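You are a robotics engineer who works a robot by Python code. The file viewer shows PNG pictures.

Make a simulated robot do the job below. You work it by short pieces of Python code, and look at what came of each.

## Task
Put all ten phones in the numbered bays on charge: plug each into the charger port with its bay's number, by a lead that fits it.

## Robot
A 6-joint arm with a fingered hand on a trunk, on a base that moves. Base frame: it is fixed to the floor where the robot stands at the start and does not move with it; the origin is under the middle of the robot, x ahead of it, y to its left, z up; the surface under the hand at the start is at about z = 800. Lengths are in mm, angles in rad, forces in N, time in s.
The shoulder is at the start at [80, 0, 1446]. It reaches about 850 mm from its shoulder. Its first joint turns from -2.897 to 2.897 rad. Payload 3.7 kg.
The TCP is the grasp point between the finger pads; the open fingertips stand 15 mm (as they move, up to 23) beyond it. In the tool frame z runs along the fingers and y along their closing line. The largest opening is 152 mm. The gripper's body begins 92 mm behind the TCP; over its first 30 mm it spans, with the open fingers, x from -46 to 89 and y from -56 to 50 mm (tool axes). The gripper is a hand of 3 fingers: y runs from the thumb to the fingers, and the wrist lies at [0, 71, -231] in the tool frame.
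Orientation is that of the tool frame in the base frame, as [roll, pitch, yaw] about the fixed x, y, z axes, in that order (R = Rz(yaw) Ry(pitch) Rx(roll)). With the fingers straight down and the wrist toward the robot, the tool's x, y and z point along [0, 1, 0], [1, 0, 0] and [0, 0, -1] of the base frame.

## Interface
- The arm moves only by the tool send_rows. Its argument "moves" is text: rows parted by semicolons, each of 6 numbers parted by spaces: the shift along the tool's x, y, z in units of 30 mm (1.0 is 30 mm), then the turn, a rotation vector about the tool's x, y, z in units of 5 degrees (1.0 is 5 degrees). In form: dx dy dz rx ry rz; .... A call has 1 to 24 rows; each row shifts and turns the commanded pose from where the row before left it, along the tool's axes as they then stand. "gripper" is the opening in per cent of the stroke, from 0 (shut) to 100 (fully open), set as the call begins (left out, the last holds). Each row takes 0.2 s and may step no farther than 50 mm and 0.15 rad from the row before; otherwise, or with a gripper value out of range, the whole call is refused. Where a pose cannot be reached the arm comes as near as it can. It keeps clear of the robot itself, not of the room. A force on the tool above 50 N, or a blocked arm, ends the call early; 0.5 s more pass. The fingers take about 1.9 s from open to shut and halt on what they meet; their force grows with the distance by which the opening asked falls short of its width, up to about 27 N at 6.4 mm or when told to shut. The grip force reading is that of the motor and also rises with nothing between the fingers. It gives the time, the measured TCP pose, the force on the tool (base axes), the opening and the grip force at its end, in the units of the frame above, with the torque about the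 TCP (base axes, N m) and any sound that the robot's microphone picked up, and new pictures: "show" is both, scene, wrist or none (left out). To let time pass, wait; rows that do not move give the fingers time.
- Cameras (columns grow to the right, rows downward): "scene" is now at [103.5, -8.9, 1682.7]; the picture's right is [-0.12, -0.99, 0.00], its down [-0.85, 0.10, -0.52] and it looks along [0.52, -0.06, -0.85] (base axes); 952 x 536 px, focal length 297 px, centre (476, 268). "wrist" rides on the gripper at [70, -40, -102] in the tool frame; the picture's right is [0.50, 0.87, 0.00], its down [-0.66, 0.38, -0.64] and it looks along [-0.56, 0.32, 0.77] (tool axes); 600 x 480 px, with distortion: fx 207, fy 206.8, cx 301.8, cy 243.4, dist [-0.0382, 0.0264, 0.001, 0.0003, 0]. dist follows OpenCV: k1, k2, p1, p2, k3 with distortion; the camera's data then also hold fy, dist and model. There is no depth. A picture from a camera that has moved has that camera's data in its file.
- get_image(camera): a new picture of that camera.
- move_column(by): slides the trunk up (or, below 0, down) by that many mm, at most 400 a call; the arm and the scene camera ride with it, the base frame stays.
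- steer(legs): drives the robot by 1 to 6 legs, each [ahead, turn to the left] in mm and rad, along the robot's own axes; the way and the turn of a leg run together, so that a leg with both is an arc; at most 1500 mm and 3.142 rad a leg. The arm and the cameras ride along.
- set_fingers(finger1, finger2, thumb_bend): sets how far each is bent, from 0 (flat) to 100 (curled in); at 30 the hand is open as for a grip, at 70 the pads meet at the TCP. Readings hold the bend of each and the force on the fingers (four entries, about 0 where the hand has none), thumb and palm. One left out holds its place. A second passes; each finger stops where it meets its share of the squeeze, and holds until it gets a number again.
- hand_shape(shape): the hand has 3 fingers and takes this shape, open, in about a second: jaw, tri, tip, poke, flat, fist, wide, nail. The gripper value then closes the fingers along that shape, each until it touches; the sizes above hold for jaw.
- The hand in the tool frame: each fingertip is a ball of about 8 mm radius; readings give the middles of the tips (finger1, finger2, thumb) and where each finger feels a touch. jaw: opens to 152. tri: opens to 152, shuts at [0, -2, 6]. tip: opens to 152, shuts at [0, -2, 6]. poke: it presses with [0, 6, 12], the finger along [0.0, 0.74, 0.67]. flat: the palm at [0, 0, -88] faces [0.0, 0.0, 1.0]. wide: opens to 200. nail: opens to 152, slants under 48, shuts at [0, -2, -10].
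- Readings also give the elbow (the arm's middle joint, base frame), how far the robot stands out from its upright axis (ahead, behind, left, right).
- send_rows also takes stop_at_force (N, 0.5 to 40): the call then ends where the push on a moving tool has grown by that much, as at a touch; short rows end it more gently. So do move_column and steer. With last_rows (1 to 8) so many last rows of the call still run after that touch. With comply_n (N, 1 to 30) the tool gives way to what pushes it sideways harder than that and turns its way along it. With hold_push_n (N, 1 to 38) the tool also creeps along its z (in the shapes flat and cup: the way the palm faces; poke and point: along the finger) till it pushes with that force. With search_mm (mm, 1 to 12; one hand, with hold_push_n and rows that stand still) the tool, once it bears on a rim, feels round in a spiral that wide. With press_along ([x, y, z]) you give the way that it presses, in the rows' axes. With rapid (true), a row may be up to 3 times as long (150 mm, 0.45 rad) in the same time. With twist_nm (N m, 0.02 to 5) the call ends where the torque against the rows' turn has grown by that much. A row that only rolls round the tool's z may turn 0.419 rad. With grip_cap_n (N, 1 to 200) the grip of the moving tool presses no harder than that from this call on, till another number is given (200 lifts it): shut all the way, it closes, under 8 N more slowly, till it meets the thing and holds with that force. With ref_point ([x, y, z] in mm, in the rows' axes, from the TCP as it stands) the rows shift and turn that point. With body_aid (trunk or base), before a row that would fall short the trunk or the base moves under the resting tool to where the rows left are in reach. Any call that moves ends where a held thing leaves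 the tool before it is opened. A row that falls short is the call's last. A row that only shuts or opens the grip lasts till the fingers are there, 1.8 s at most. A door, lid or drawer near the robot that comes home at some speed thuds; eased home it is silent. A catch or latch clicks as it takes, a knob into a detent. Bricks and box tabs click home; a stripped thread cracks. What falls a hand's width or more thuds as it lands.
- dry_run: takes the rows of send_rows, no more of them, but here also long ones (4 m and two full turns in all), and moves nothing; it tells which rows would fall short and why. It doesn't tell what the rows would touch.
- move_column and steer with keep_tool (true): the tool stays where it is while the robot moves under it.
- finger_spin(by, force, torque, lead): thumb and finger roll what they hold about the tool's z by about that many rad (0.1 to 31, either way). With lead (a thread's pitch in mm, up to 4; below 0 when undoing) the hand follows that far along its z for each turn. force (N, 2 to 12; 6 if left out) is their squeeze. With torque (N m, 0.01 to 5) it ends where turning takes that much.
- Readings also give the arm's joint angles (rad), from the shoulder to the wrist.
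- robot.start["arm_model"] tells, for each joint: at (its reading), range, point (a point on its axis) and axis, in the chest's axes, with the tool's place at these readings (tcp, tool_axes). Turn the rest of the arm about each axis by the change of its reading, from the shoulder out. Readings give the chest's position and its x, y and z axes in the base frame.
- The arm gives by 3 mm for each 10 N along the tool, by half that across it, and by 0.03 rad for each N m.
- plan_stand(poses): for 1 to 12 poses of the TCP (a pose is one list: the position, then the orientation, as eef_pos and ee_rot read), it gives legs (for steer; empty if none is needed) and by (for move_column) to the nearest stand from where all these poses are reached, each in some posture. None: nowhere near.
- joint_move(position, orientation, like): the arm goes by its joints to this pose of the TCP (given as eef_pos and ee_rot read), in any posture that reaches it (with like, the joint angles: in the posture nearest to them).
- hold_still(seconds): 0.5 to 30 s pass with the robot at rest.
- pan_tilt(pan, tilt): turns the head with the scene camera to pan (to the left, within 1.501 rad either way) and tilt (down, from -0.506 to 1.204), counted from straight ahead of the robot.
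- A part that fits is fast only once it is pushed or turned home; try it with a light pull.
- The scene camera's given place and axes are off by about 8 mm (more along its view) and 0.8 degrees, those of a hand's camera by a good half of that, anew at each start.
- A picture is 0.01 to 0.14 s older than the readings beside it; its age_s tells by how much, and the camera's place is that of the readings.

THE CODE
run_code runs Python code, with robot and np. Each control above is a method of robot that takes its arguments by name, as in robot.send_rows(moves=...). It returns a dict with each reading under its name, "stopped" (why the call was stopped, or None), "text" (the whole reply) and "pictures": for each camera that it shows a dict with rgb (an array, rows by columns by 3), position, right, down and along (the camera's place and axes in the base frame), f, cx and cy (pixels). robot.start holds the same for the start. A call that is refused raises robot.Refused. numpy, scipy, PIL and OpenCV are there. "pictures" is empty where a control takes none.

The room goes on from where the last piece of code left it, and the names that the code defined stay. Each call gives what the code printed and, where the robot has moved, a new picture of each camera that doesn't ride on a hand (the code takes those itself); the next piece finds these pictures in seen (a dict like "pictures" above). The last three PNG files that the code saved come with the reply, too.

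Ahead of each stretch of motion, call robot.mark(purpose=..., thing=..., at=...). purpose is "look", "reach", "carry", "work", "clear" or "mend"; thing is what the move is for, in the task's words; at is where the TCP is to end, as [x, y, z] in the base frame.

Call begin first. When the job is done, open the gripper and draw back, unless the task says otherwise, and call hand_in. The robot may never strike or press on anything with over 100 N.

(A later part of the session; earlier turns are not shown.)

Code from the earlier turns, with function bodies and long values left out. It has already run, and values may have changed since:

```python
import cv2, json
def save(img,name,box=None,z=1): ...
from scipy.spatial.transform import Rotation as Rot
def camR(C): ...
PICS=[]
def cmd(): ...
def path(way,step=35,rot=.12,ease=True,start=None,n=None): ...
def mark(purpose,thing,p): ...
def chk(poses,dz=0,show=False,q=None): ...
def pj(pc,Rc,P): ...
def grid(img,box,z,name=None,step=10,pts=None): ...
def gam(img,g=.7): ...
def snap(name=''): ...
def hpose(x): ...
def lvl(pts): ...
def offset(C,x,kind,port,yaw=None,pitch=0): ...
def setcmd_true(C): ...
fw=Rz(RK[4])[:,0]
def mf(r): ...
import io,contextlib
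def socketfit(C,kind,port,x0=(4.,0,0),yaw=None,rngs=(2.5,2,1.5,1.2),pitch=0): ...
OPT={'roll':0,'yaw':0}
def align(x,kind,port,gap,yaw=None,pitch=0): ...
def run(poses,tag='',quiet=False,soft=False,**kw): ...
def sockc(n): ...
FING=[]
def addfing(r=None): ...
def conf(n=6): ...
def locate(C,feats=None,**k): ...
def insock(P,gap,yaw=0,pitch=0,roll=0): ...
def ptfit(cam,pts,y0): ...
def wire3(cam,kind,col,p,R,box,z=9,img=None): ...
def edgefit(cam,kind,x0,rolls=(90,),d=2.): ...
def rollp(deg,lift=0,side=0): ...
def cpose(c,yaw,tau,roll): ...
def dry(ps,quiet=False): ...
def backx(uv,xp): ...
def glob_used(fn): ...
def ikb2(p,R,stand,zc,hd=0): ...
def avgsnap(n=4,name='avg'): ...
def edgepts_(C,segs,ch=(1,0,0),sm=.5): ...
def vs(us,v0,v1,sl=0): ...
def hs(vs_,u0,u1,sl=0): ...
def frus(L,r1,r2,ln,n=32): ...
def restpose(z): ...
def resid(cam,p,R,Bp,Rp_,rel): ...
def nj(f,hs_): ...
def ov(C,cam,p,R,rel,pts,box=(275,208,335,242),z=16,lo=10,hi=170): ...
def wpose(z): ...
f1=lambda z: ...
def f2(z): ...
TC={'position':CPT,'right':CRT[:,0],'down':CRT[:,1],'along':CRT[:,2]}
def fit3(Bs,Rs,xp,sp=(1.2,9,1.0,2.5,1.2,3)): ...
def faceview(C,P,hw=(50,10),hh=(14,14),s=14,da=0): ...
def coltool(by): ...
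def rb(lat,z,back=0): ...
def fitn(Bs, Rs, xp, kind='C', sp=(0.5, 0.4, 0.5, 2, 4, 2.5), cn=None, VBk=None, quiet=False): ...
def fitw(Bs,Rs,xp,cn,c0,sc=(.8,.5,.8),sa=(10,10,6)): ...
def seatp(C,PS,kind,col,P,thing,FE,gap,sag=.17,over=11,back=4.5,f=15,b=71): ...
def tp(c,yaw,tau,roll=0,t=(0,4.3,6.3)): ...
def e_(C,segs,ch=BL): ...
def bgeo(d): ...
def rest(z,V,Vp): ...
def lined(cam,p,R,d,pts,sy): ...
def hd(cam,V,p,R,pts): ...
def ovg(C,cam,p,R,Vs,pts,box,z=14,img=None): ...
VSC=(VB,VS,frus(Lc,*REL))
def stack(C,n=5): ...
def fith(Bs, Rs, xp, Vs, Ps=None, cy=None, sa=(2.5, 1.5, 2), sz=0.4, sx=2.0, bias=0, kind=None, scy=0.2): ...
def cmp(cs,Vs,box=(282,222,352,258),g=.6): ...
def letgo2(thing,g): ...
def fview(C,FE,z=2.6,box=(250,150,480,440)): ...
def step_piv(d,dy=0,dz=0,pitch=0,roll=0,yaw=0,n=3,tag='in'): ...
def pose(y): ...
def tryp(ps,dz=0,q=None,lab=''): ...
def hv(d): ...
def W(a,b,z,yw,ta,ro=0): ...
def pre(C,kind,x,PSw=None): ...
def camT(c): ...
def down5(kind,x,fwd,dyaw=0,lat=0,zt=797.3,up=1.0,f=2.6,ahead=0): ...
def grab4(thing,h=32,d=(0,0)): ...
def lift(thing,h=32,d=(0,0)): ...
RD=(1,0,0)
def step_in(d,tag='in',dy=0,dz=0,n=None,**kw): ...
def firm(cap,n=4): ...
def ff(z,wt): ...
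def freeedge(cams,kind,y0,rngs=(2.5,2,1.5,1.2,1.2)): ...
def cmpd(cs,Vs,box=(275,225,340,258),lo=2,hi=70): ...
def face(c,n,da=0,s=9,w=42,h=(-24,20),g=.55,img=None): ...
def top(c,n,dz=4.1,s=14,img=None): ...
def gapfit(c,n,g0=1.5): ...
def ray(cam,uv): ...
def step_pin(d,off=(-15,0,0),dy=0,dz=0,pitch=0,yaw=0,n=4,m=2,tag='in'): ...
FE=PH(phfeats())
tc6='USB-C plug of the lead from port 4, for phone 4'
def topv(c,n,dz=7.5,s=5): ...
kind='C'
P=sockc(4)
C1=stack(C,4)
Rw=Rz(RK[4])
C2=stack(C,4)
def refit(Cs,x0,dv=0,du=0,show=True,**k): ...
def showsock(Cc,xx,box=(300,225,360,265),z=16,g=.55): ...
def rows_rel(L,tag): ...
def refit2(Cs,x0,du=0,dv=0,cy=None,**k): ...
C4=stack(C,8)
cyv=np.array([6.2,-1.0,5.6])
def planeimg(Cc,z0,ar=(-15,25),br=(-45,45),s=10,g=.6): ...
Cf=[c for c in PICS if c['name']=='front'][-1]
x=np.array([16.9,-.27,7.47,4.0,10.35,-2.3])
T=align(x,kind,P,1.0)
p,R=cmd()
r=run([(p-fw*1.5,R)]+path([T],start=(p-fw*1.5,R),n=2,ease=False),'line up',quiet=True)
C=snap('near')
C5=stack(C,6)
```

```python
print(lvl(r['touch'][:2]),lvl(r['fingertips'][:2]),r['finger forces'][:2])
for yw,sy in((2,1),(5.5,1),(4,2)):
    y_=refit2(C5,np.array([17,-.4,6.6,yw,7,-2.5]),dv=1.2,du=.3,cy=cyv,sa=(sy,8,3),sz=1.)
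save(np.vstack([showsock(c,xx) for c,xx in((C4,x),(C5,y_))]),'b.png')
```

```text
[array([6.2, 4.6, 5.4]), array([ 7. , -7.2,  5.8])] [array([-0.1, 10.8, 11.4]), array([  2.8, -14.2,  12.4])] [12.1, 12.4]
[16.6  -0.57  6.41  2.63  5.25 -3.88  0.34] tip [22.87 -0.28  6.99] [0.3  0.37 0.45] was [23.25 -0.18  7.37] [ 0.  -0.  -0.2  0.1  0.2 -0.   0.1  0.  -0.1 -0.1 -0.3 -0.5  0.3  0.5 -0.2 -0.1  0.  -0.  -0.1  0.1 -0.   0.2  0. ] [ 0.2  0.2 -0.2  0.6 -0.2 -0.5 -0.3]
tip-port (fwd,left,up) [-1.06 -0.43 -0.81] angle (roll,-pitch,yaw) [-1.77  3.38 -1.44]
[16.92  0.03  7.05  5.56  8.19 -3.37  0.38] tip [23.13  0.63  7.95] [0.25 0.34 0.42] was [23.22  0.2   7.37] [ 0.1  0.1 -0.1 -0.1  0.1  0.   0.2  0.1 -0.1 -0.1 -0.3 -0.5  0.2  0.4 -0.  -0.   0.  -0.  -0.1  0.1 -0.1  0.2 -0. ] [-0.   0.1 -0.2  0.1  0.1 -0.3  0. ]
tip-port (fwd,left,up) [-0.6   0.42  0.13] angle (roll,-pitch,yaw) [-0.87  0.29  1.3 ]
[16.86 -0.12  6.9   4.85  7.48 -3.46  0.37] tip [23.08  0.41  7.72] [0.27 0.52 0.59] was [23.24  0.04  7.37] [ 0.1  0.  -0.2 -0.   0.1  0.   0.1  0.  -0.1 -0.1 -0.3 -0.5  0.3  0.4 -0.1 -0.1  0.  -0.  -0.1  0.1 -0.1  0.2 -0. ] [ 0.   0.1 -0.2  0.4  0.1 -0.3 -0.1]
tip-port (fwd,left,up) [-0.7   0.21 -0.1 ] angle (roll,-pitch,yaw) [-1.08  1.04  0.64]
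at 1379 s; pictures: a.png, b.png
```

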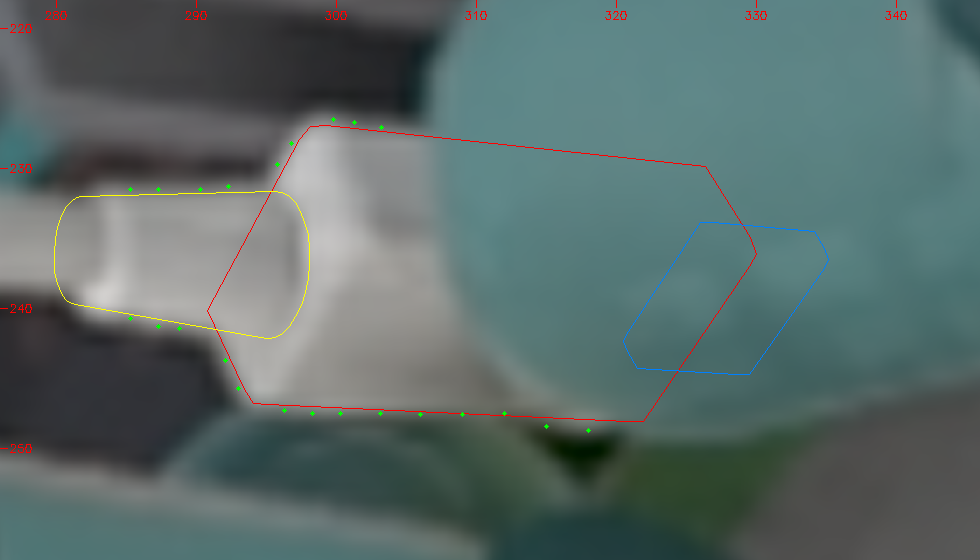

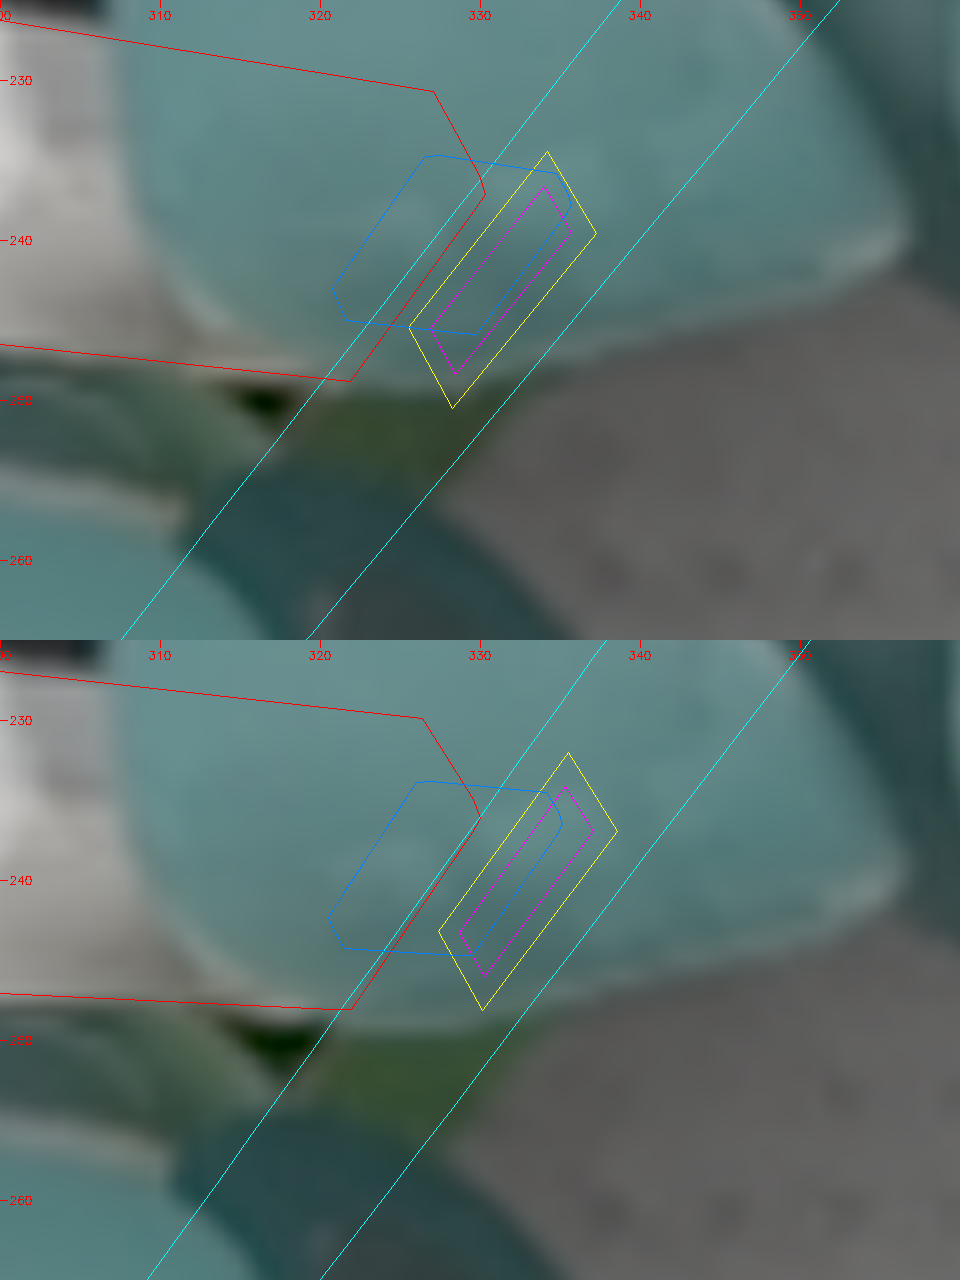

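```python
x=y_.copy(); setcmd_true(C); mark('work',tc6,cmd()[0]+fw*6)
C=rows_rel([(.6,-.15,.1),(1.2,-.15,.1),(1.8,-.15,.1),(2.4,-.15,.1),(3,-.15,.1)]+[(3,-.15,.1)]*3,'in'); C6_=stack(C,6); cmp((C5,C6_),VSC,box=(276,220,346,256))
save(np.vstack([planeimg(c,5.,ar=(-12,12)) for c in(C5,C6_)]),'b.png')
```

```text
F [-2.15  0.56 -1.  ] T [-0.02  0.02 -0.02] acts at y,z [-9. -9.]
None [13.5, 13.2] [73.0, 71.0] [array([5.6, 4.5, 4.4]), array([ 7.5, -6.7,  4.7])] [array([-0.1, 10.8, 11.4]), array([  2.8, -14.2,  12.4])]
tip-port (fwd,left,up) [ 1.12 -0.77 -0.09] angle (roll,-pitch,yaw) [-1.1   1.06  0.66]
noise 2.8320442510058235
at 1381 s; pictures: scene, a.png, b.png
```

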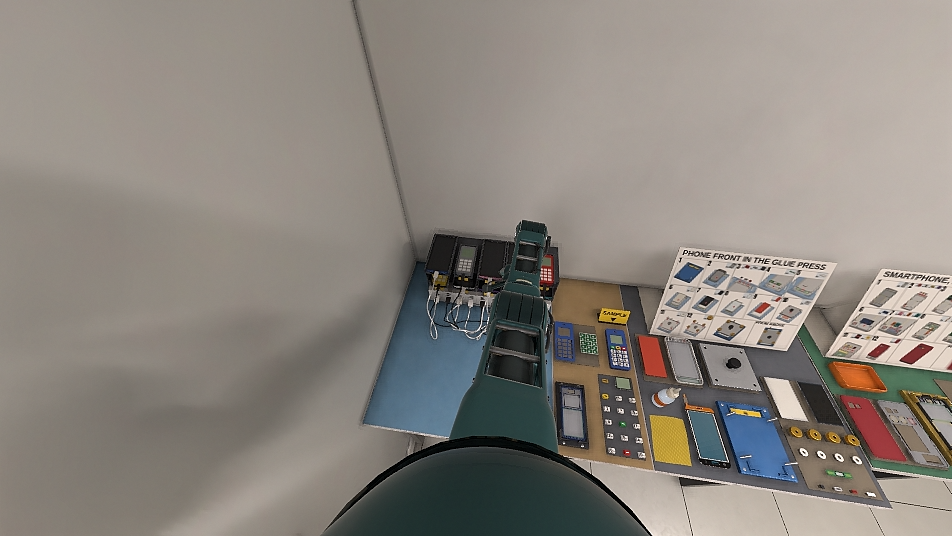

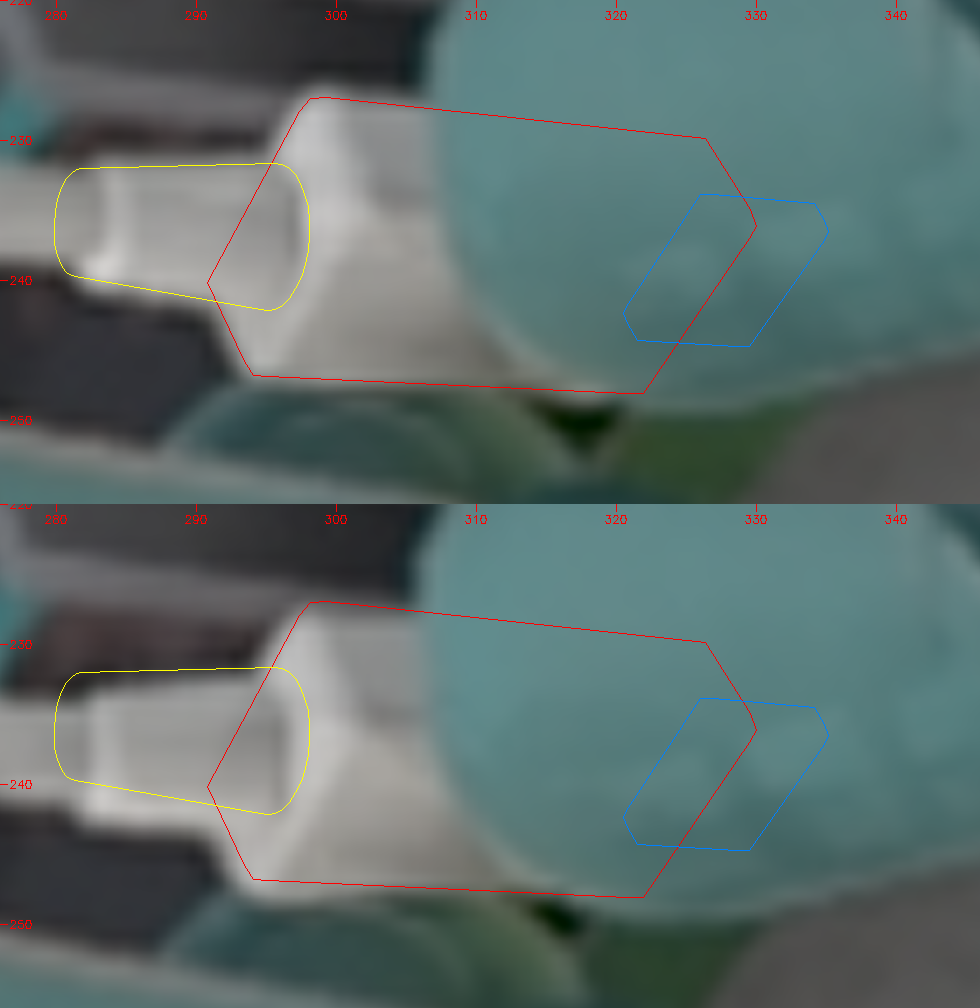

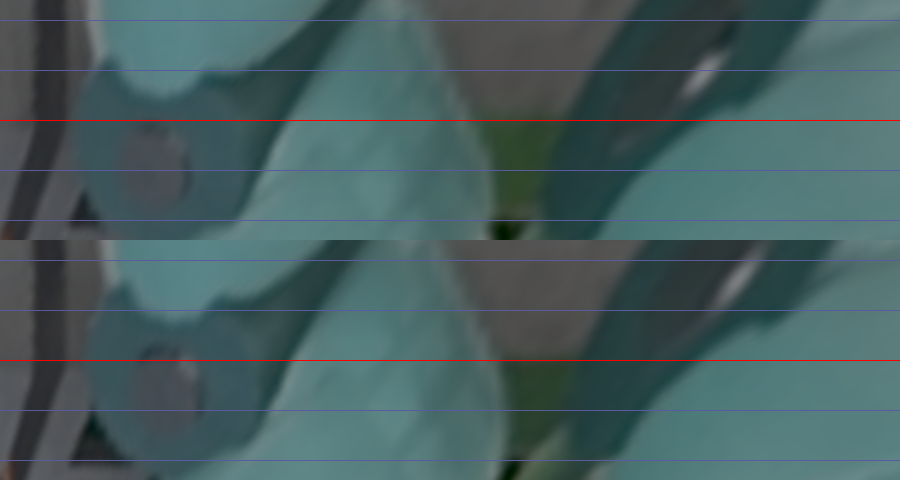

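```python
for n in(1,3,4,7,8,10): print(n,sockc(n))
xc6=refit2(C6_,np.array([16.6,-.2,6,5,4,-3]),dv=2.8,du=0,cy=cyv,sa=(2,8,3),sz=1.)
ims=[]
for i,n in((844,1),(845,1),(851,1),(856,1),(903,3),(904,3),(910,3),(925,3)):
    c=dict(PICS[i]); Ps=P; P=sockc(n)
    im=showsock(c,np.array([19.4,0,8,0,6,0]),box=(280,220,345,258),z=8); P=Ps
    cv2.putText(im,f"{i} F{mf(c['r'])[0]}",(5,290),0,.7,(255,255,0),2); ims.append(im)
save(np.vstack([np.hstack([ims[k],ims[k+4]]) for k in range(4)]),'b.png')
```

```text
1 [749.72 591.72 976.78]
3 [748.05 427.96 976.78]
4 [747.21 346.08 976.78]
7 [748.89 509.84 906.63]
8 [748.05 427.96 906.63]
10 [746.38 264.2  906.63]
[16.52  0.52  6.82  8.6   6.65  0.03  0.36] tip [22.71  1.46  7.55] [0.25 0.61 0.63] was [22.86  0.35  6.44] [-0.3 -0.2 -0.1  0.1  0.   0.3  0.4 -0.1 -0.5 -0.3 -0.2 -0.4  0.2  0.9 -0.3 -0.  -0.1  0.1  0.3  0.2  0.2  0.  -0. ] [-0.   0.2 -0.3  1.8  0.3  1.  -0.1]
tip-port (fwd,left,up) [ 0.8   0.31 -0.17] angle (roll,-pitch,yaw) [2.89 1.84 4.37]
at 1381 s; pictures: a.png, b.png
```

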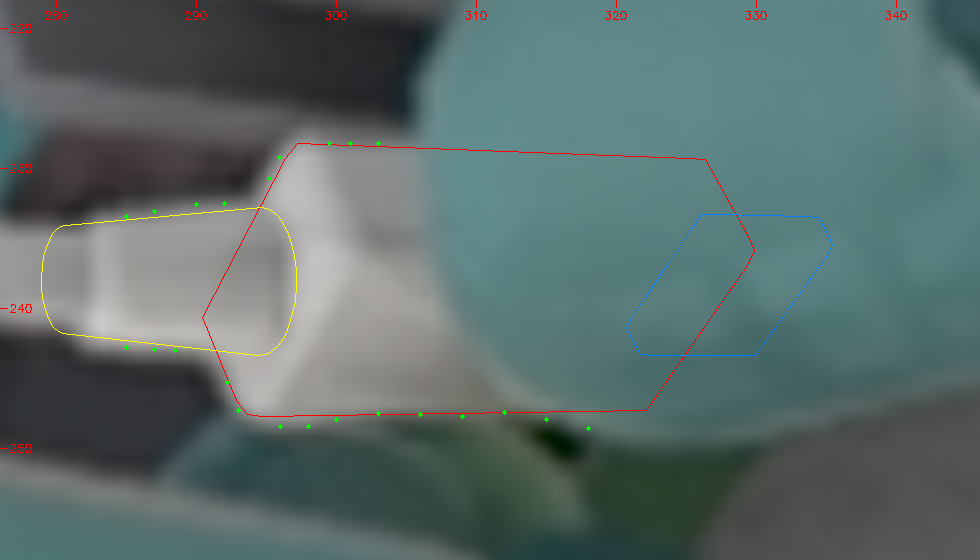

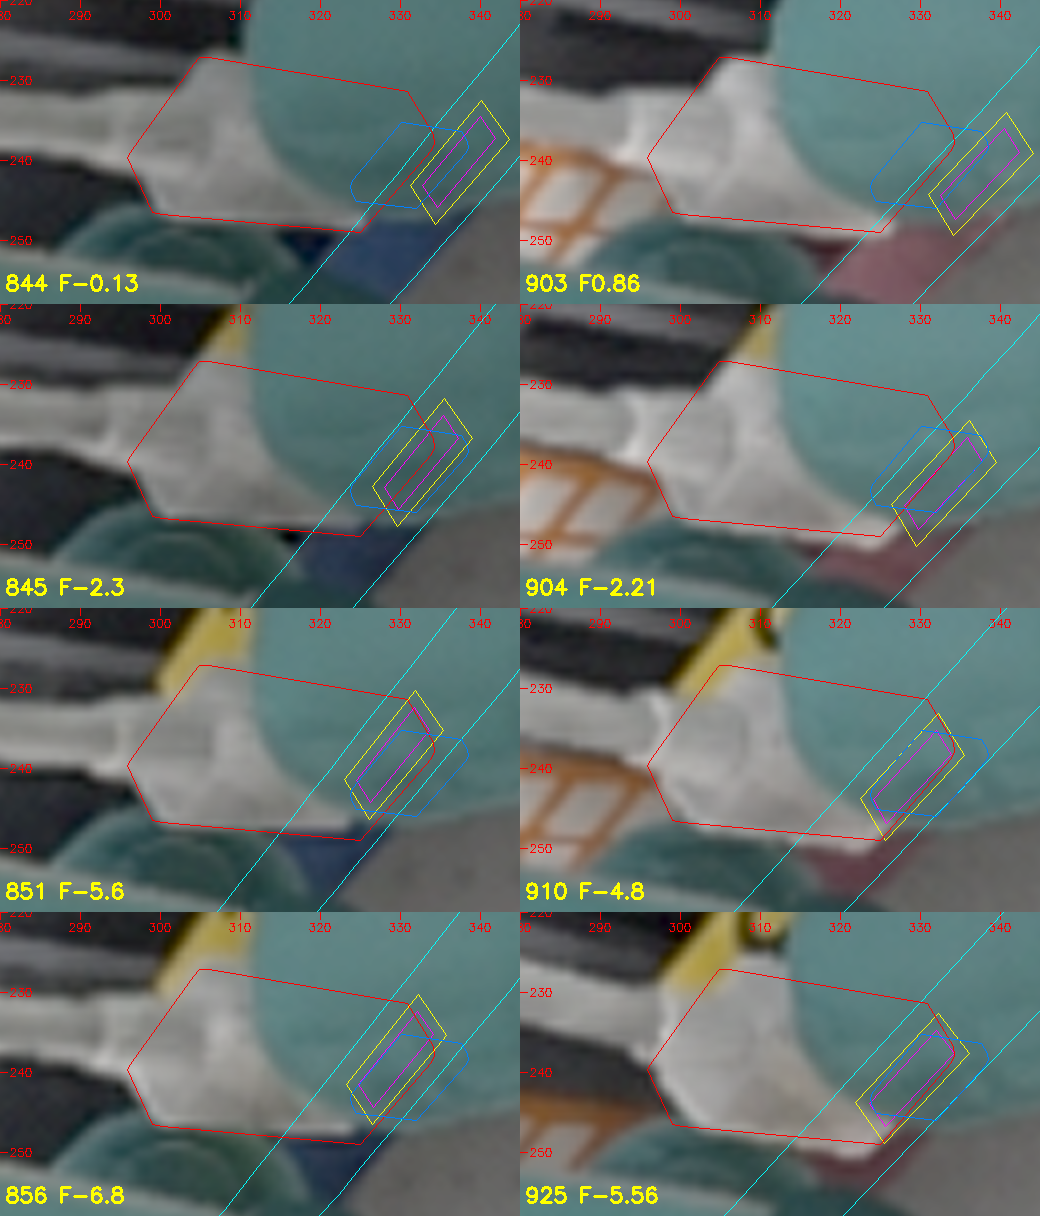

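```python
def stk(i):
    c=dict(PICS[i]); L=[c['rgb'].astype(float)]; j=i+1
    while j<len(PICS) and PICS[j]['r'] is c['r']: L.append(PICS[j]['rgb'].astype(float)); j+=1
    c['rgb']=np.mean(L,0); return c,len(L)
ims=[]
for i,n in((845,1),(851,1),(904,3),(910,3)):
    c,m=stk(i); print(i,m,lvl(c['r']['touch'][:2]),lvl(c['r']['fingertips'][:2]))
    ims.append(grid(gam(c['rgb'],.6),(282,220,338,256),14))
save(np.vstack([np.hstack(ims[:2]),np.hstack(ims[2:])]),'a.png')
for i in(838,844,897,903): print(i,lvl(PICS[i]['r']['touch'][:2]))
```

```text
845 6 [array([6.4, 7.3, 6. ]), array([ 6. , -5.6,  6.9])] [array([ 1.5, 12.6, 13.1]), array([  1. , -12.6,  12.2])]
851 5 [array([7.2, 7. , 6.2]), array([ 5. , -4.6,  6.6])] [array([ 1.8, 14.4, 11.8]), array([  1. , -12.6,  12.2])]
904 6 [array([6.6, 6.9, 6.6]), array([ 6.1, -5.6,  7.2])] [array([ 2.5, 14.9, 12.2]), array([  0.8, -12.1,  12.6])]
910 15 [array([5.5, 8.6, 7. ]), array([ 5. , -4.3,  8.7])] [array([ 2.5, 14.9, 12.2]), array([ -0.8, -11.9,  14.6])]
838 [array([7.3, 6.6, 5.2]), array([ 6.8, -5.7,  6.2])]
844 [array([6.3, 6. , 6.4]), array([ 7.1, -5.7,  6.2])]
897 [array([6.2, 5.8, 7.4]), array([ 6.2, -5.9,  6.6])]
903 [array([5.8, 5.3, 6.6]), array([ 5.9, -4.7,  7.3])]
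at 1381 s; pictures: a.png
```

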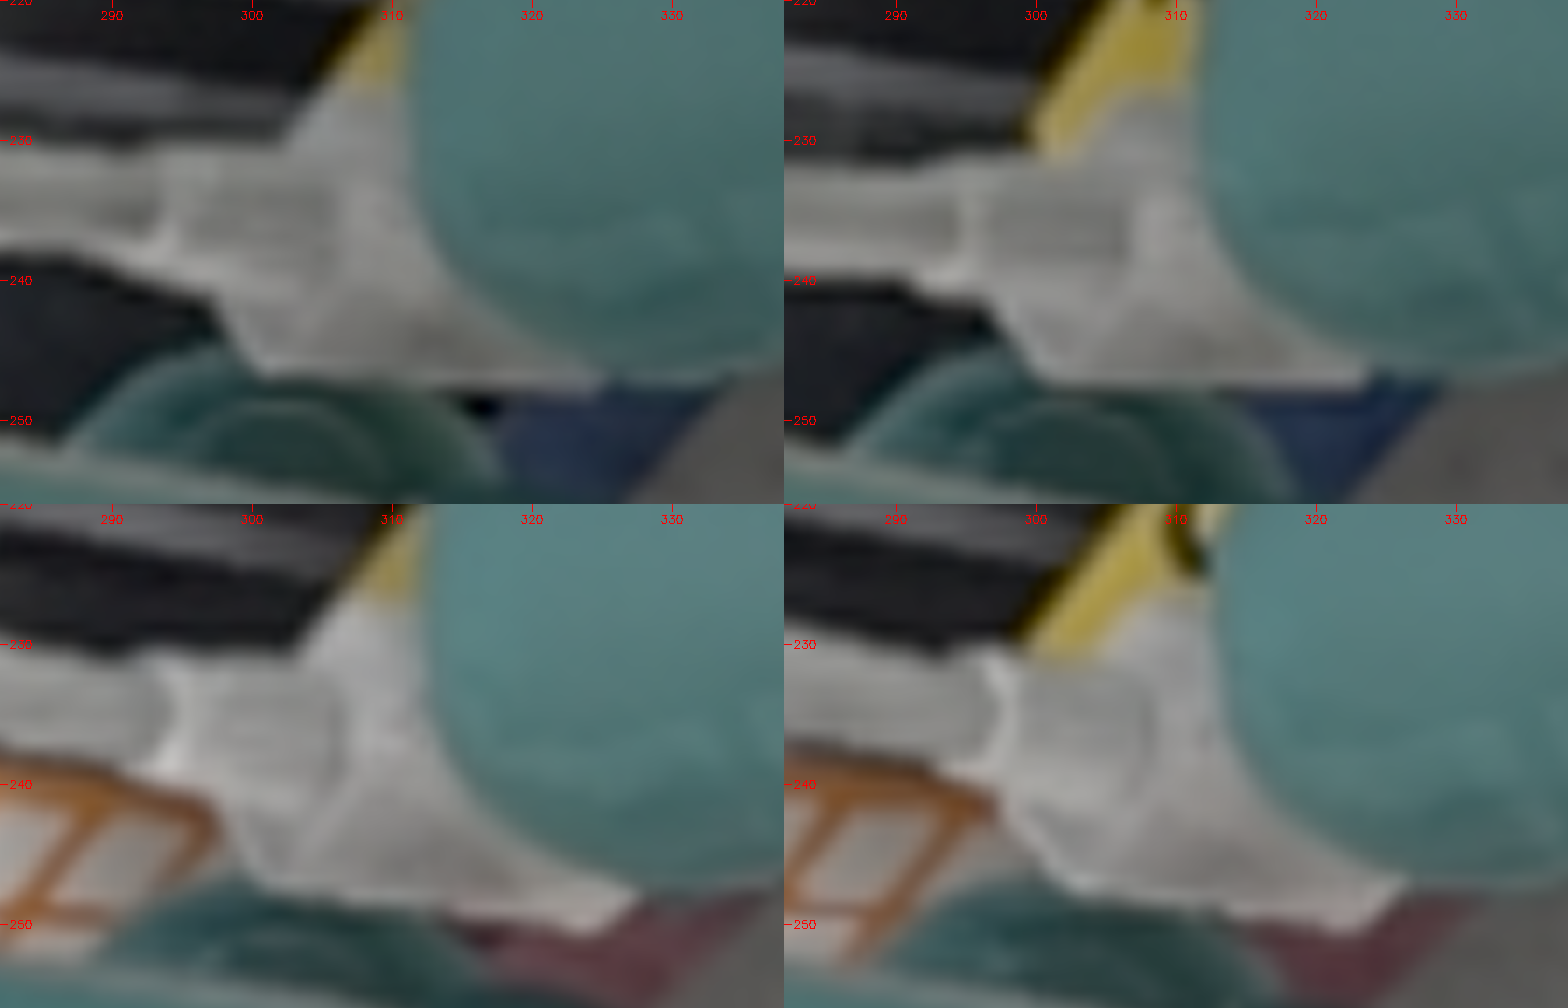

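```python
ims=[]; Ps=P; GR=(0,0,1)
for i,n,cy,vb,vc in((845,1,.55,247,248),(904,3,.45,248,250.5)):
    c,m=stk(i); P=sockc(n)
    Bs=np.r_[e_(c,hs([228.5,229.8],300,308),GR),e_(c,vs([308.5,310],223,230),GR),e_(c,vs([302,305,308,311,314,317,320,322.5],252.5,245),RD),e_(c,hs([243,245.5],294,303),GR),e_(c,hs([vc-.8],329,322),(0,1,0))]
    Rs=np.r_[e_(c,vs([295,297,299,301],227,234),RD),e_(c,vs([293,295],244,238),GR)]
    y=fith(Bs,Rs,np.array([19.4,cy,7.5,-1,5,0]),VSC,cy=np.array([6.3,cy,6.5]),sa=(5,8,3),bias=.38,sx=2,sz=1.,scy=.2); offset(c,y,'C',P)
    ims.append(ovg(c,TC,*hpose(y),VSC,np.r_[Bs,Rs],(282,220,346,256),img=gam(c['rgb'],.6)))
P=Ps; save(np.vstack(ims),'a.png')
print(VSC[0].min(0),VSC[0].max(0),VSC[1].min(0),VSC[1].max(0))
```

```text
[19.6  -0.32  6.26 -3.84  0.1  -3.47  0.48] tip [25.89 -0.74  6.27] [0.33 0.32 0.36] was [25.68  0.44  8.05] [ 0.   0.1  0.2  0.1 -0.  -0.1  0.   0.3  0.1  0.1 -0.1 -0.1 -0.1 -0.  -0.   0.   0.  -0.1 -0.1 -0.1  0.2] [-0.1 -0.2  0.1 -0.6 -0.6 -1.2  0.7]
tip-port (fwd,left,up) [ 1.92 -0.86 -1.43] angle (roll,-pitch,yaw) [-2.02  3.62 -3.52]
[19.41 -0.68  8.23 -4.98  3.39 -3.29  0.39] tip [25.67 -1.22  8.6 ] [0.34 0.32 0.37] was [25.68  0.34  8.05] [ 0.1  0.  -0.1  0.1  0.1  0.   0.2 -0.1  0.1  0.  -0.3  0.2 -0.  -0.1 -0.  -0.2 -0.2  0.2  0.2 -0.  -0.1] [-0.1  0.2 -1.1 -0.8 -0.2 -1.1  0.1]
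tip-port (fwd,left,up) [ 1.66 -0.26 -0.44] angle (roll,-pitch,yaw) [-3.88 -0.04 -2.27]
[-21.9   -5.85  -3.25] [0.   5.85 3.25] [-1.   -4.15 -1.2 ] [6.3  4.15 1.2 ]
at 1381 s; pictures: a.png
```

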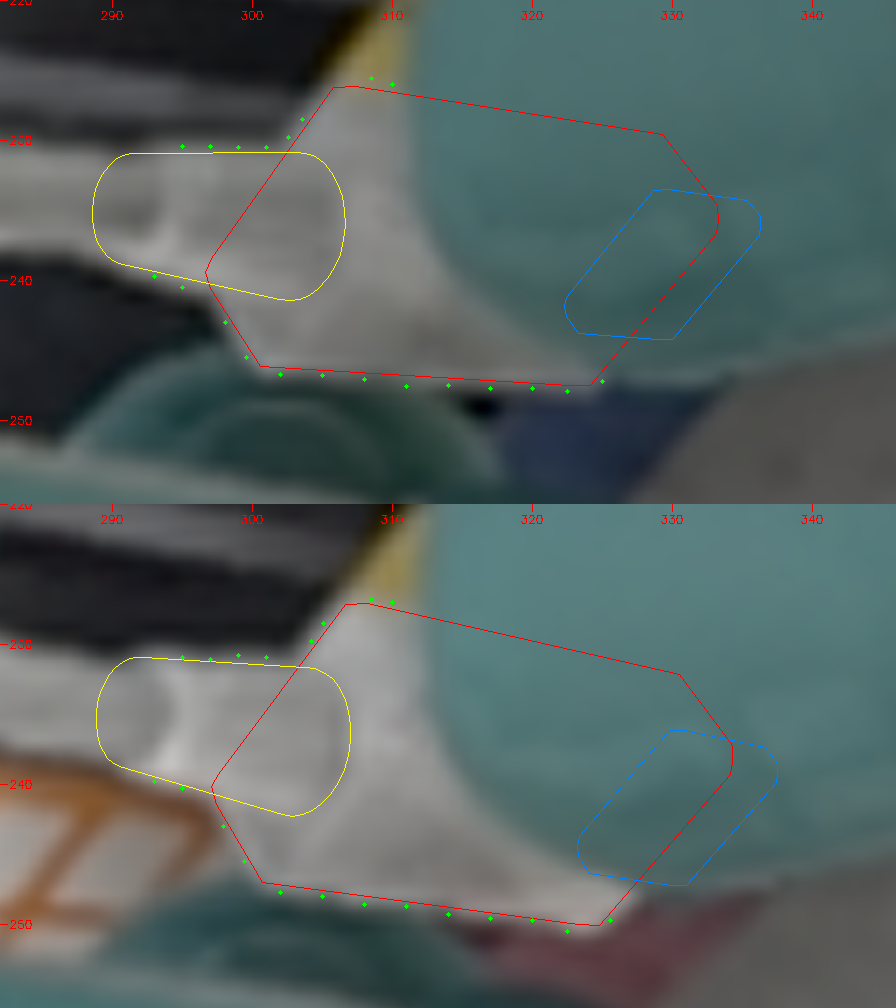

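```python
C6s=stack(C,12)
def fit6(Cs,x0,cy=cyv,sa=(5,8,3),du=0,dv=0,um=(296,298,300,303,306,309,312,314)):
    Bs=np.r_[e_(Cs,vs([298+du,299.5+du,301+du,303+du],224+dv*.5,231+dv*.5),RD),e_(Cs,hs([229.3+dv*.6,230.8+dv*.6],291+du,300+du),RD),e_(Cs,vs(list(um),252+dv*.3,245+dv*.3),RD),e_(Cs,hs([245+dv*.8,246.3+dv*.8],288+du,297+du),RD)]
    Rs=np.r_[e_(Cs,vs([284+du,286+du,288+du,290+du,292+du],230+dv,236+dv),RD),e_(Cs,vs([284+du,286+du,288+du,290+du],246+dv,240+dv),RD)]
    y=fith(Bs,Rs,x0,VSC,cy=cy,sa=sa,bias=.4,sx=2,sz=1.,scy=.2); offset(Cs,y,kind,P)
    save(ovg(Cs,TC,*hpose(y),VSC,np.r_[Bs,Rs],(276,220,346,256),img=gam(Cs['rgb'],.6)),'a.png'); return y
xc6=fit6(C6s,np.array([16.6,.2,6.4,6.5,5,-2]),cy=np.array([6.5,-1.1,4.9]))
save(grid(gam(C6s['rgb'],.9),(276,220,346,256),14),'b.png')
```

```text
noise 1.8120065710763629
[16.79  0.77  6.83 10.39  7.73  0.28  0.39] tip [22.93  1.89  7.68] [0.22 0.65 0.68] was [22.84  0.91  6.95] [-0.2 -0.2 -0.2 -0.1 -0.   0.   0.4  0.5 -0.  -0.3 -0.2 -0.  -0.2  0.1 -0.1 -0.1 -0.  -0.   0.3  0.3  0.2  0.1  0.1 -0.1 -0. ] [-0.2  0.1  0.1  0.8  0.3  0.8 -0.1]
tip-port (fwd,left,up) [ 1.07  0.72 -0.06] angle (roll,-pitch,yaw) [3.42 0.73 6.11]
at 1381 s; pictures: a.png, b.png
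```

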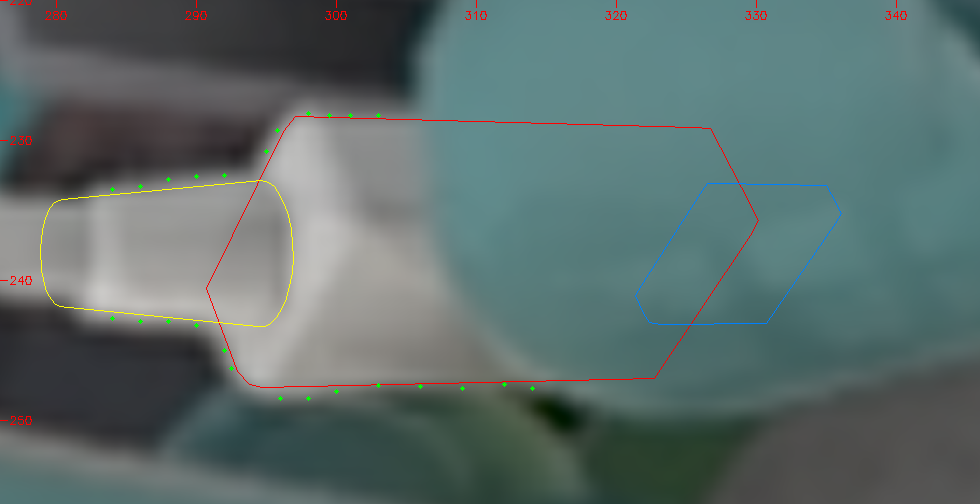

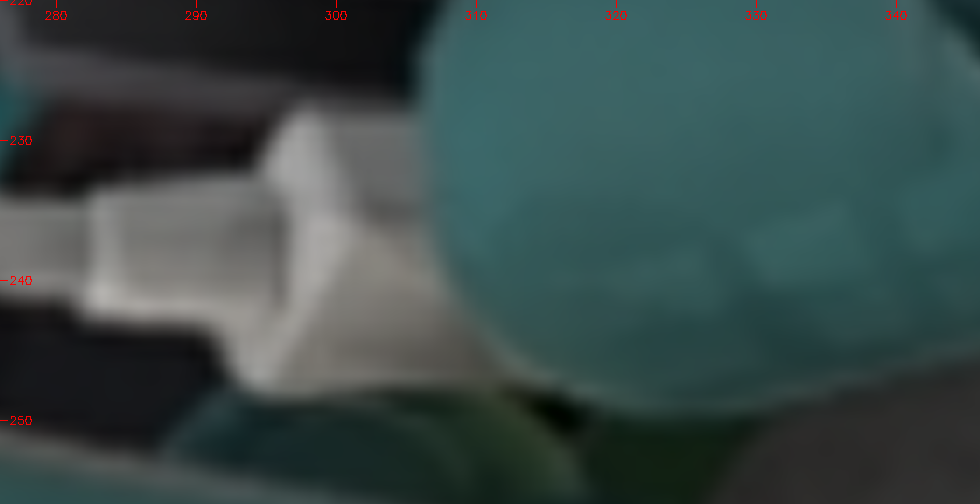

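```python
x=np.array([16.55,.45,6.6,8.5,6.3,-1.0]); mark('mend',tc6,cmd()[0])
C=step_pin(0,off=(-15.7,-.9,0),dy=1.3,dz=0,yaw=4.2,n=4,m=1); C7=stack(C,8); cmp((C6s,C7),VSC,box=(276,220,346,256))
```

```text
F [-2.92 -1.77 -0.64] T [ 0.   -0.01 -0.04] acts at y,z [-14.   5.]
None [12.5, 14.4] [73.0, 71.0] [array([4.9, 3.7, 5.5]), array([ 8.2, -6.2,  5.2])] [array([-0.1, 10.8, 11.4]), array([  2.8, -14.2,  12.4])]
tip-port (fwd,left,up) [1.4  1.55 0.57] angle (roll,-pitch,yaw) [2.09 2.2  8.61]
[array([-10.2,  34.7,  23. ]), array([-10. , -35.8,  20.6])] [array([-16.5,   3.8,   1.6]), array([-13.3,  -6.1,   0.4])]
noise 1.2626452640851322
at 1382 s; pictures: scene, a.png
```

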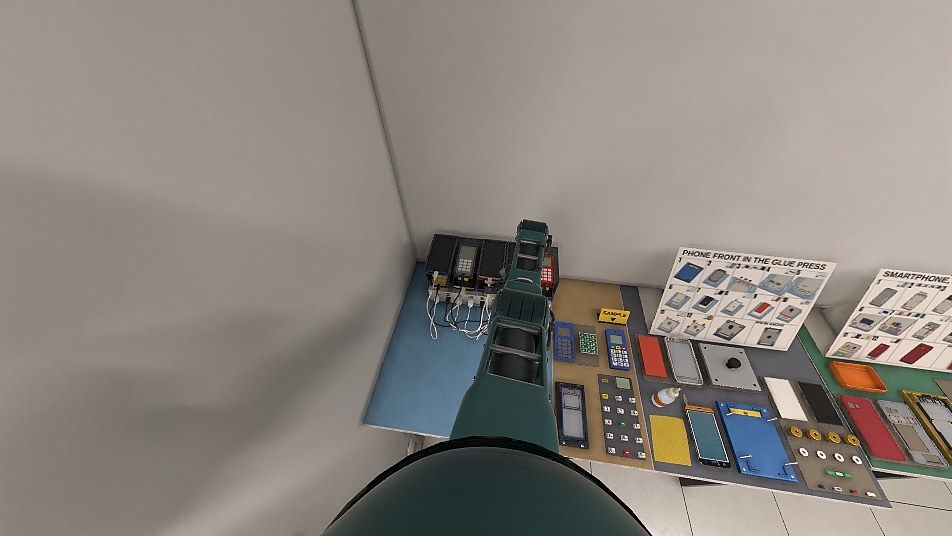

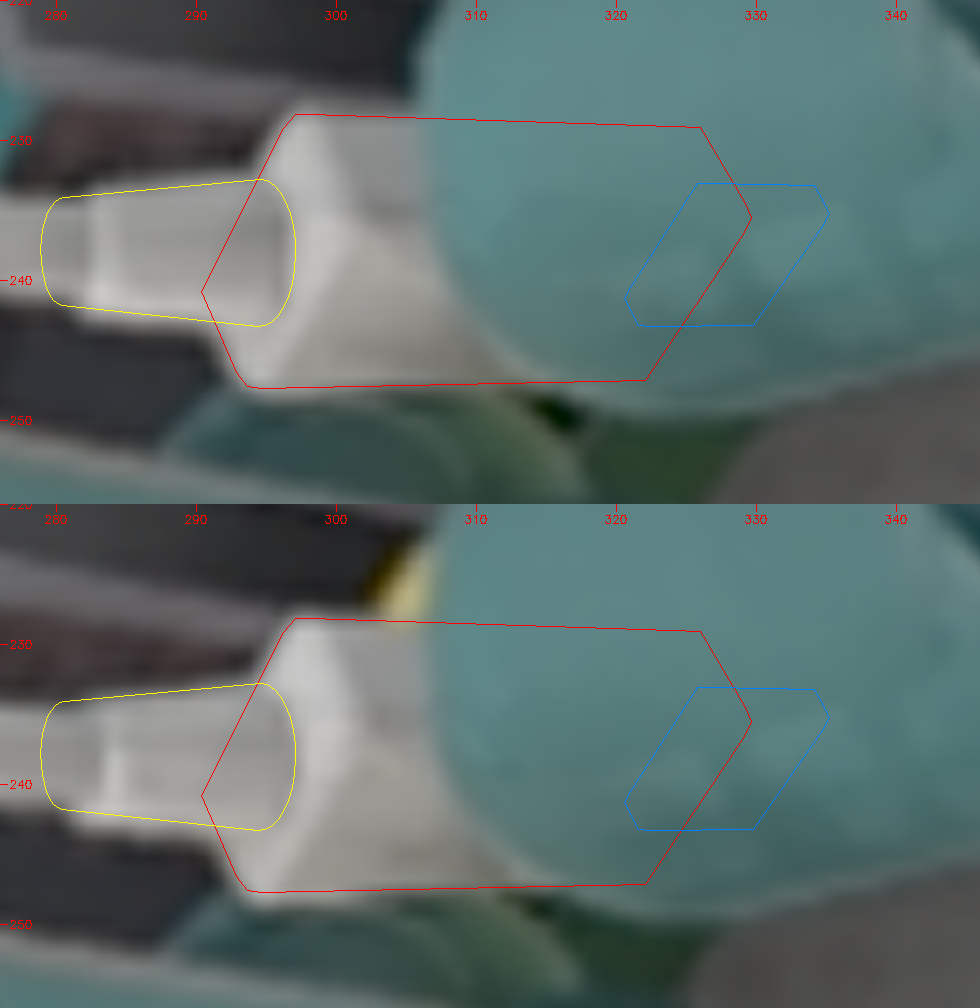

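```python
P0=sockc(4); P=P0+Rw@[0,-.5,-.85]
x=np.array([16.6,.25,6.0,7.0,4.0,-1.0]); OPT.update(pitch=-1.5,yaw=-1.5,roll=-1)
setcmd_true(C); T=align(x,kind,P,1.8); p,R=cmd(); print(Rw.T@(T[0]-p),np.degrees(Rot.from_matrix(Rw.T@T[1]@R.T@Rw).as_rotvec()),chk([T,align(x,kind,P,-6)])[:2])
mark('mend',tc6,T[0]); q=p+Rw@[-2.8,-.9,-.2]
r=run([(p+Rw@[-1.2,-.7,-.2],R),(q,R)]+path([T],start=(q,R),n=3,ease=False),'line up',quiet=True); FING.clear(); addfing(r)
C=snap('near'); locate(C,FE); offset(C,x,kind,P); print(mf(r),lvl(r['touch'][:2]),lvl(r['fingertips'][:2]),r['finger forces'][:2]); C8=stack(C,12); cmp((C7,C8),VSC,box=(276,220,346,256))
```

```text
[-2.87  1.63 -1.85] [-2.88 -3.06 -8.63] (np.float64(0.183), np.float64(0.0))
locate2 [-0.18  1.05  0.27  0.08  0.04 -0.05] sd [0.14 0.07 0.15] med 0.35 [('L3', 26), ('L4', 5), ('L8', 25), ('L9', 13), ('D5', 30), ('D6', 41), ('D7', 18), ('D8', 19), ('D9', 10)]
tip-port (fwd,left,up) [-2.07  2.42  0.39] angle (roll,-pitch,yaw) [-0.83  1.53 -1.62]
[ 0.47 -0.87 -0.2 ] [array([4.7, 4.5, 5.7]), array([ 7. , -7.3,  5.1])] [array([-0.1, 10.8, 11.4]), array([  2.8, -14.2,  12.4])] [12.3, 12.3]
noise 1.518821762767391
at 1384 s; pictures: scene, a.png
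```

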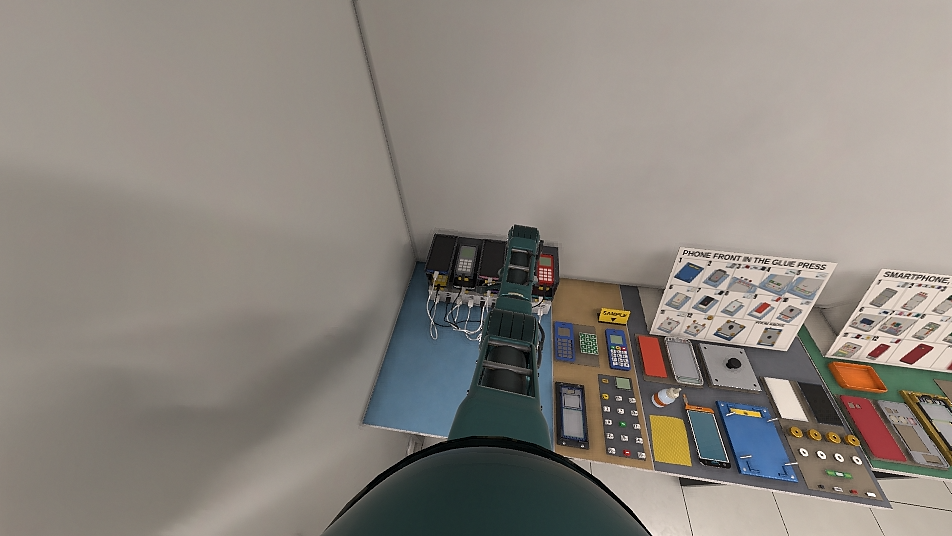

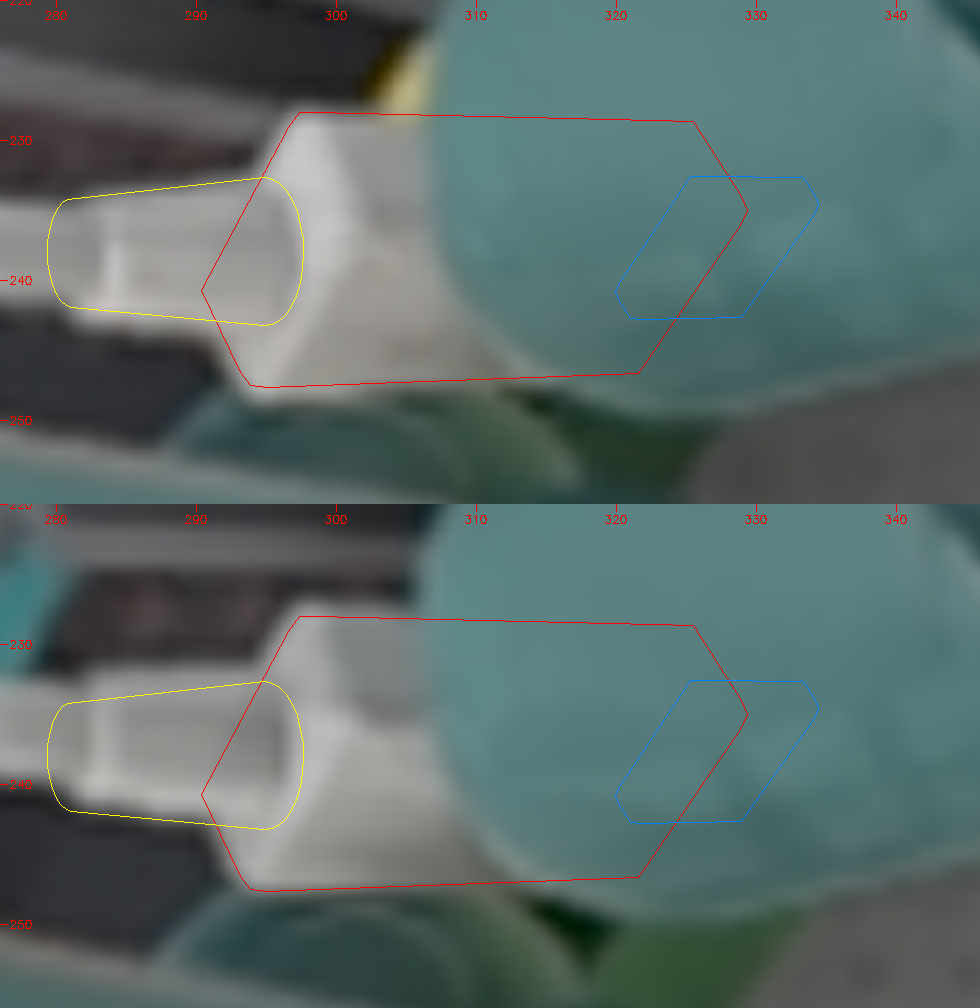

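```python
cy8=np.array([5.9,-1.25,5.3])
for yw,sy in((6,5),(4.5,1),(7.5,1)):
    y_=fit6(C8,np.array([16.6,0,6.6,yw,7,-2]),cy=cy8,sa=(sy,8,3),dv=-1.8,du=.3,um=(296,298,300,303,306,309,312,314))
y_=fit6(C8,np.array([16.6,0,6.6,6,7,-2]),cy=cy8,sa=(2,8,3),dv=-1.8,du=.3,um=(296,298,300,303,306,309,312,314))
```

```text
[16.98  0.3   6.69  7.88  8.07  1.25  0.53] tip [23.16  1.16  7.58] [0.23 0.59 0.63] was [22.82  0.65  7.37] [-0.3 -0.2 -0.1  0.  -0.1  0.1  0.2  0.2  0.1 -0.   0.   0.1 -1.7 -0.1  0.  -0.1  0.2  0.3  0.2  0.1  0.   0.   0.   0.1 -0.1] [-0.2 -0.1  0.2  0.4  0.1  1.1  0.9]
tip-port (fwd,left,up) [-1.62  2.51  1.49] angle (roll,-pitch,yaw) [ 1.47 -2.56 -0.73]
[16.79 -0.25  6.14  5.3   5.58  0.38  0.49] tip [23.04  0.33  6.75] [0.26 0.38 0.44] was [22.83  0.49  7.37] [-0.4 -0.3 -0.2 -0.   0.1  0.2  0.2  0.1  0.1 -0.   0.   0.1 -1.6 -0.1 -0.2 -0.2  0.2  0.3  0.3  0.1  0.   0.1  0.1  0.2 -0. ] [-0.1  0.1  0.2  0.8 -0.2  0.8  0.6]
tip-port (fwd,left,up) [-1.94  1.72  0.69] angle (roll,-pitch,yaw) [ 0.37 -0.07 -3.32]
[16.97  0.25  6.64  7.64  7.83  1.17  0.53] tip [23.16  1.08  7.5 ] [0.23 0.33 0.4 ] was [22.8   0.82  7.37] [-0.3 -0.2 -0.1  0.  -0.   0.1  0.2  0.2  0.1 -0.   0.   0.1 -1.7 -0.1 -0.  -0.1  0.2  0.3  0.2  0.1  0.   0.   0.   0.1 -0. ] [-0.2 -0.   0.2  0.1  0.1  1.1  0.9]
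tip-port (fwd,left,up) [-1.64  2.43  1.42] angle (roll,-pitch,yaw) [ 1.37 -2.33 -0.97]
[16.94  0.14  6.53  7.15  7.36  1.01  0.52] tip [23.14  0.92  7.34] [0.24 0.49 0.54] was [22.82  0.65  7.37] [-0.3 -0.2 -0.1  0.  -0.   0.1  0.2  0.2  0.1 -0.   0.   0.1 -1.7 -0.1 -0.  -0.1  0.2  0.3  0.2  0.1  0.   0.   0.   0.1 -0. ] [-0.2 -0.   0.2  0.6  0.   1.   0.8]
tip-port (fwd,left,up) [-1.7   2.28  1.26] angle (roll,-pitch,yaw) [ 1.15 -1.86 -1.47]
at 1384 s; pictures: a.png
```

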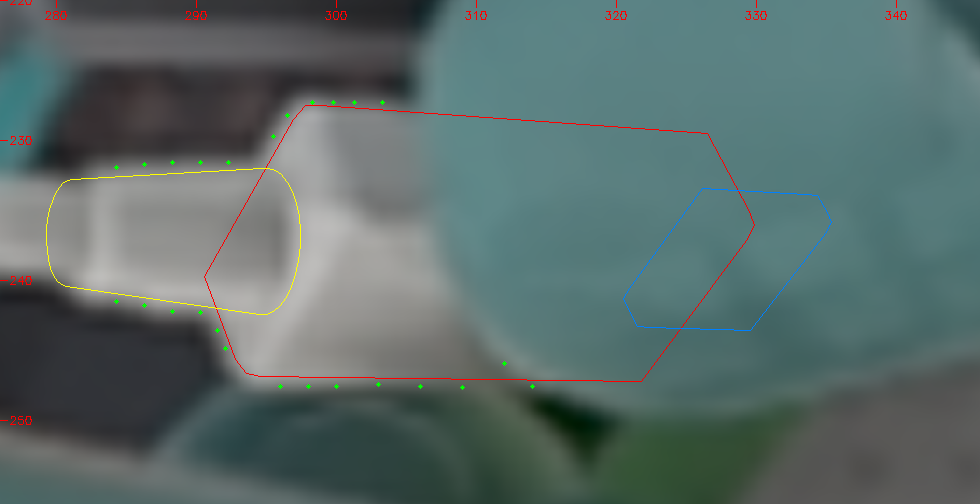

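```python
ims=[]
for c in (C8,C1):
    P3=sockc(3); cam=c['cam']; uv=pj(cam['position'],camR(cam),np.array([P3-fw*12]))[0]; box=(int(uv[0])-50,int(uv[1])-42,int(uv[0])+40,int(uv[1])+42)
    ims.append(ovg(c,cam,P3-Rw[:,0]*0.0,Rw,VSC,[],box,z=9,img=gam(c['rgb'],.8)))
save(np.hstack(ims),'a.png')
with contextlib.redirect_stdout(io.StringIO()): pass
socketfit(C8,'C',sockc(3),(0.5,0,0)); socketfit(C1,'C',sockc(3),(0.5,0,0));
```

```text
in socket: gap,yaw,pitch,dy,dz,roll [ 0.8   0.23 -0.1  -0.08  0.28 -2.1 ] rms 0.42 75
in socket: gap,yaw,pitch,dy,dz,roll [ 0.41  0.09  1.54 -0.17  0.1  -5.33] rms 0.37 103
at 1384 s; pictures: a.png
```

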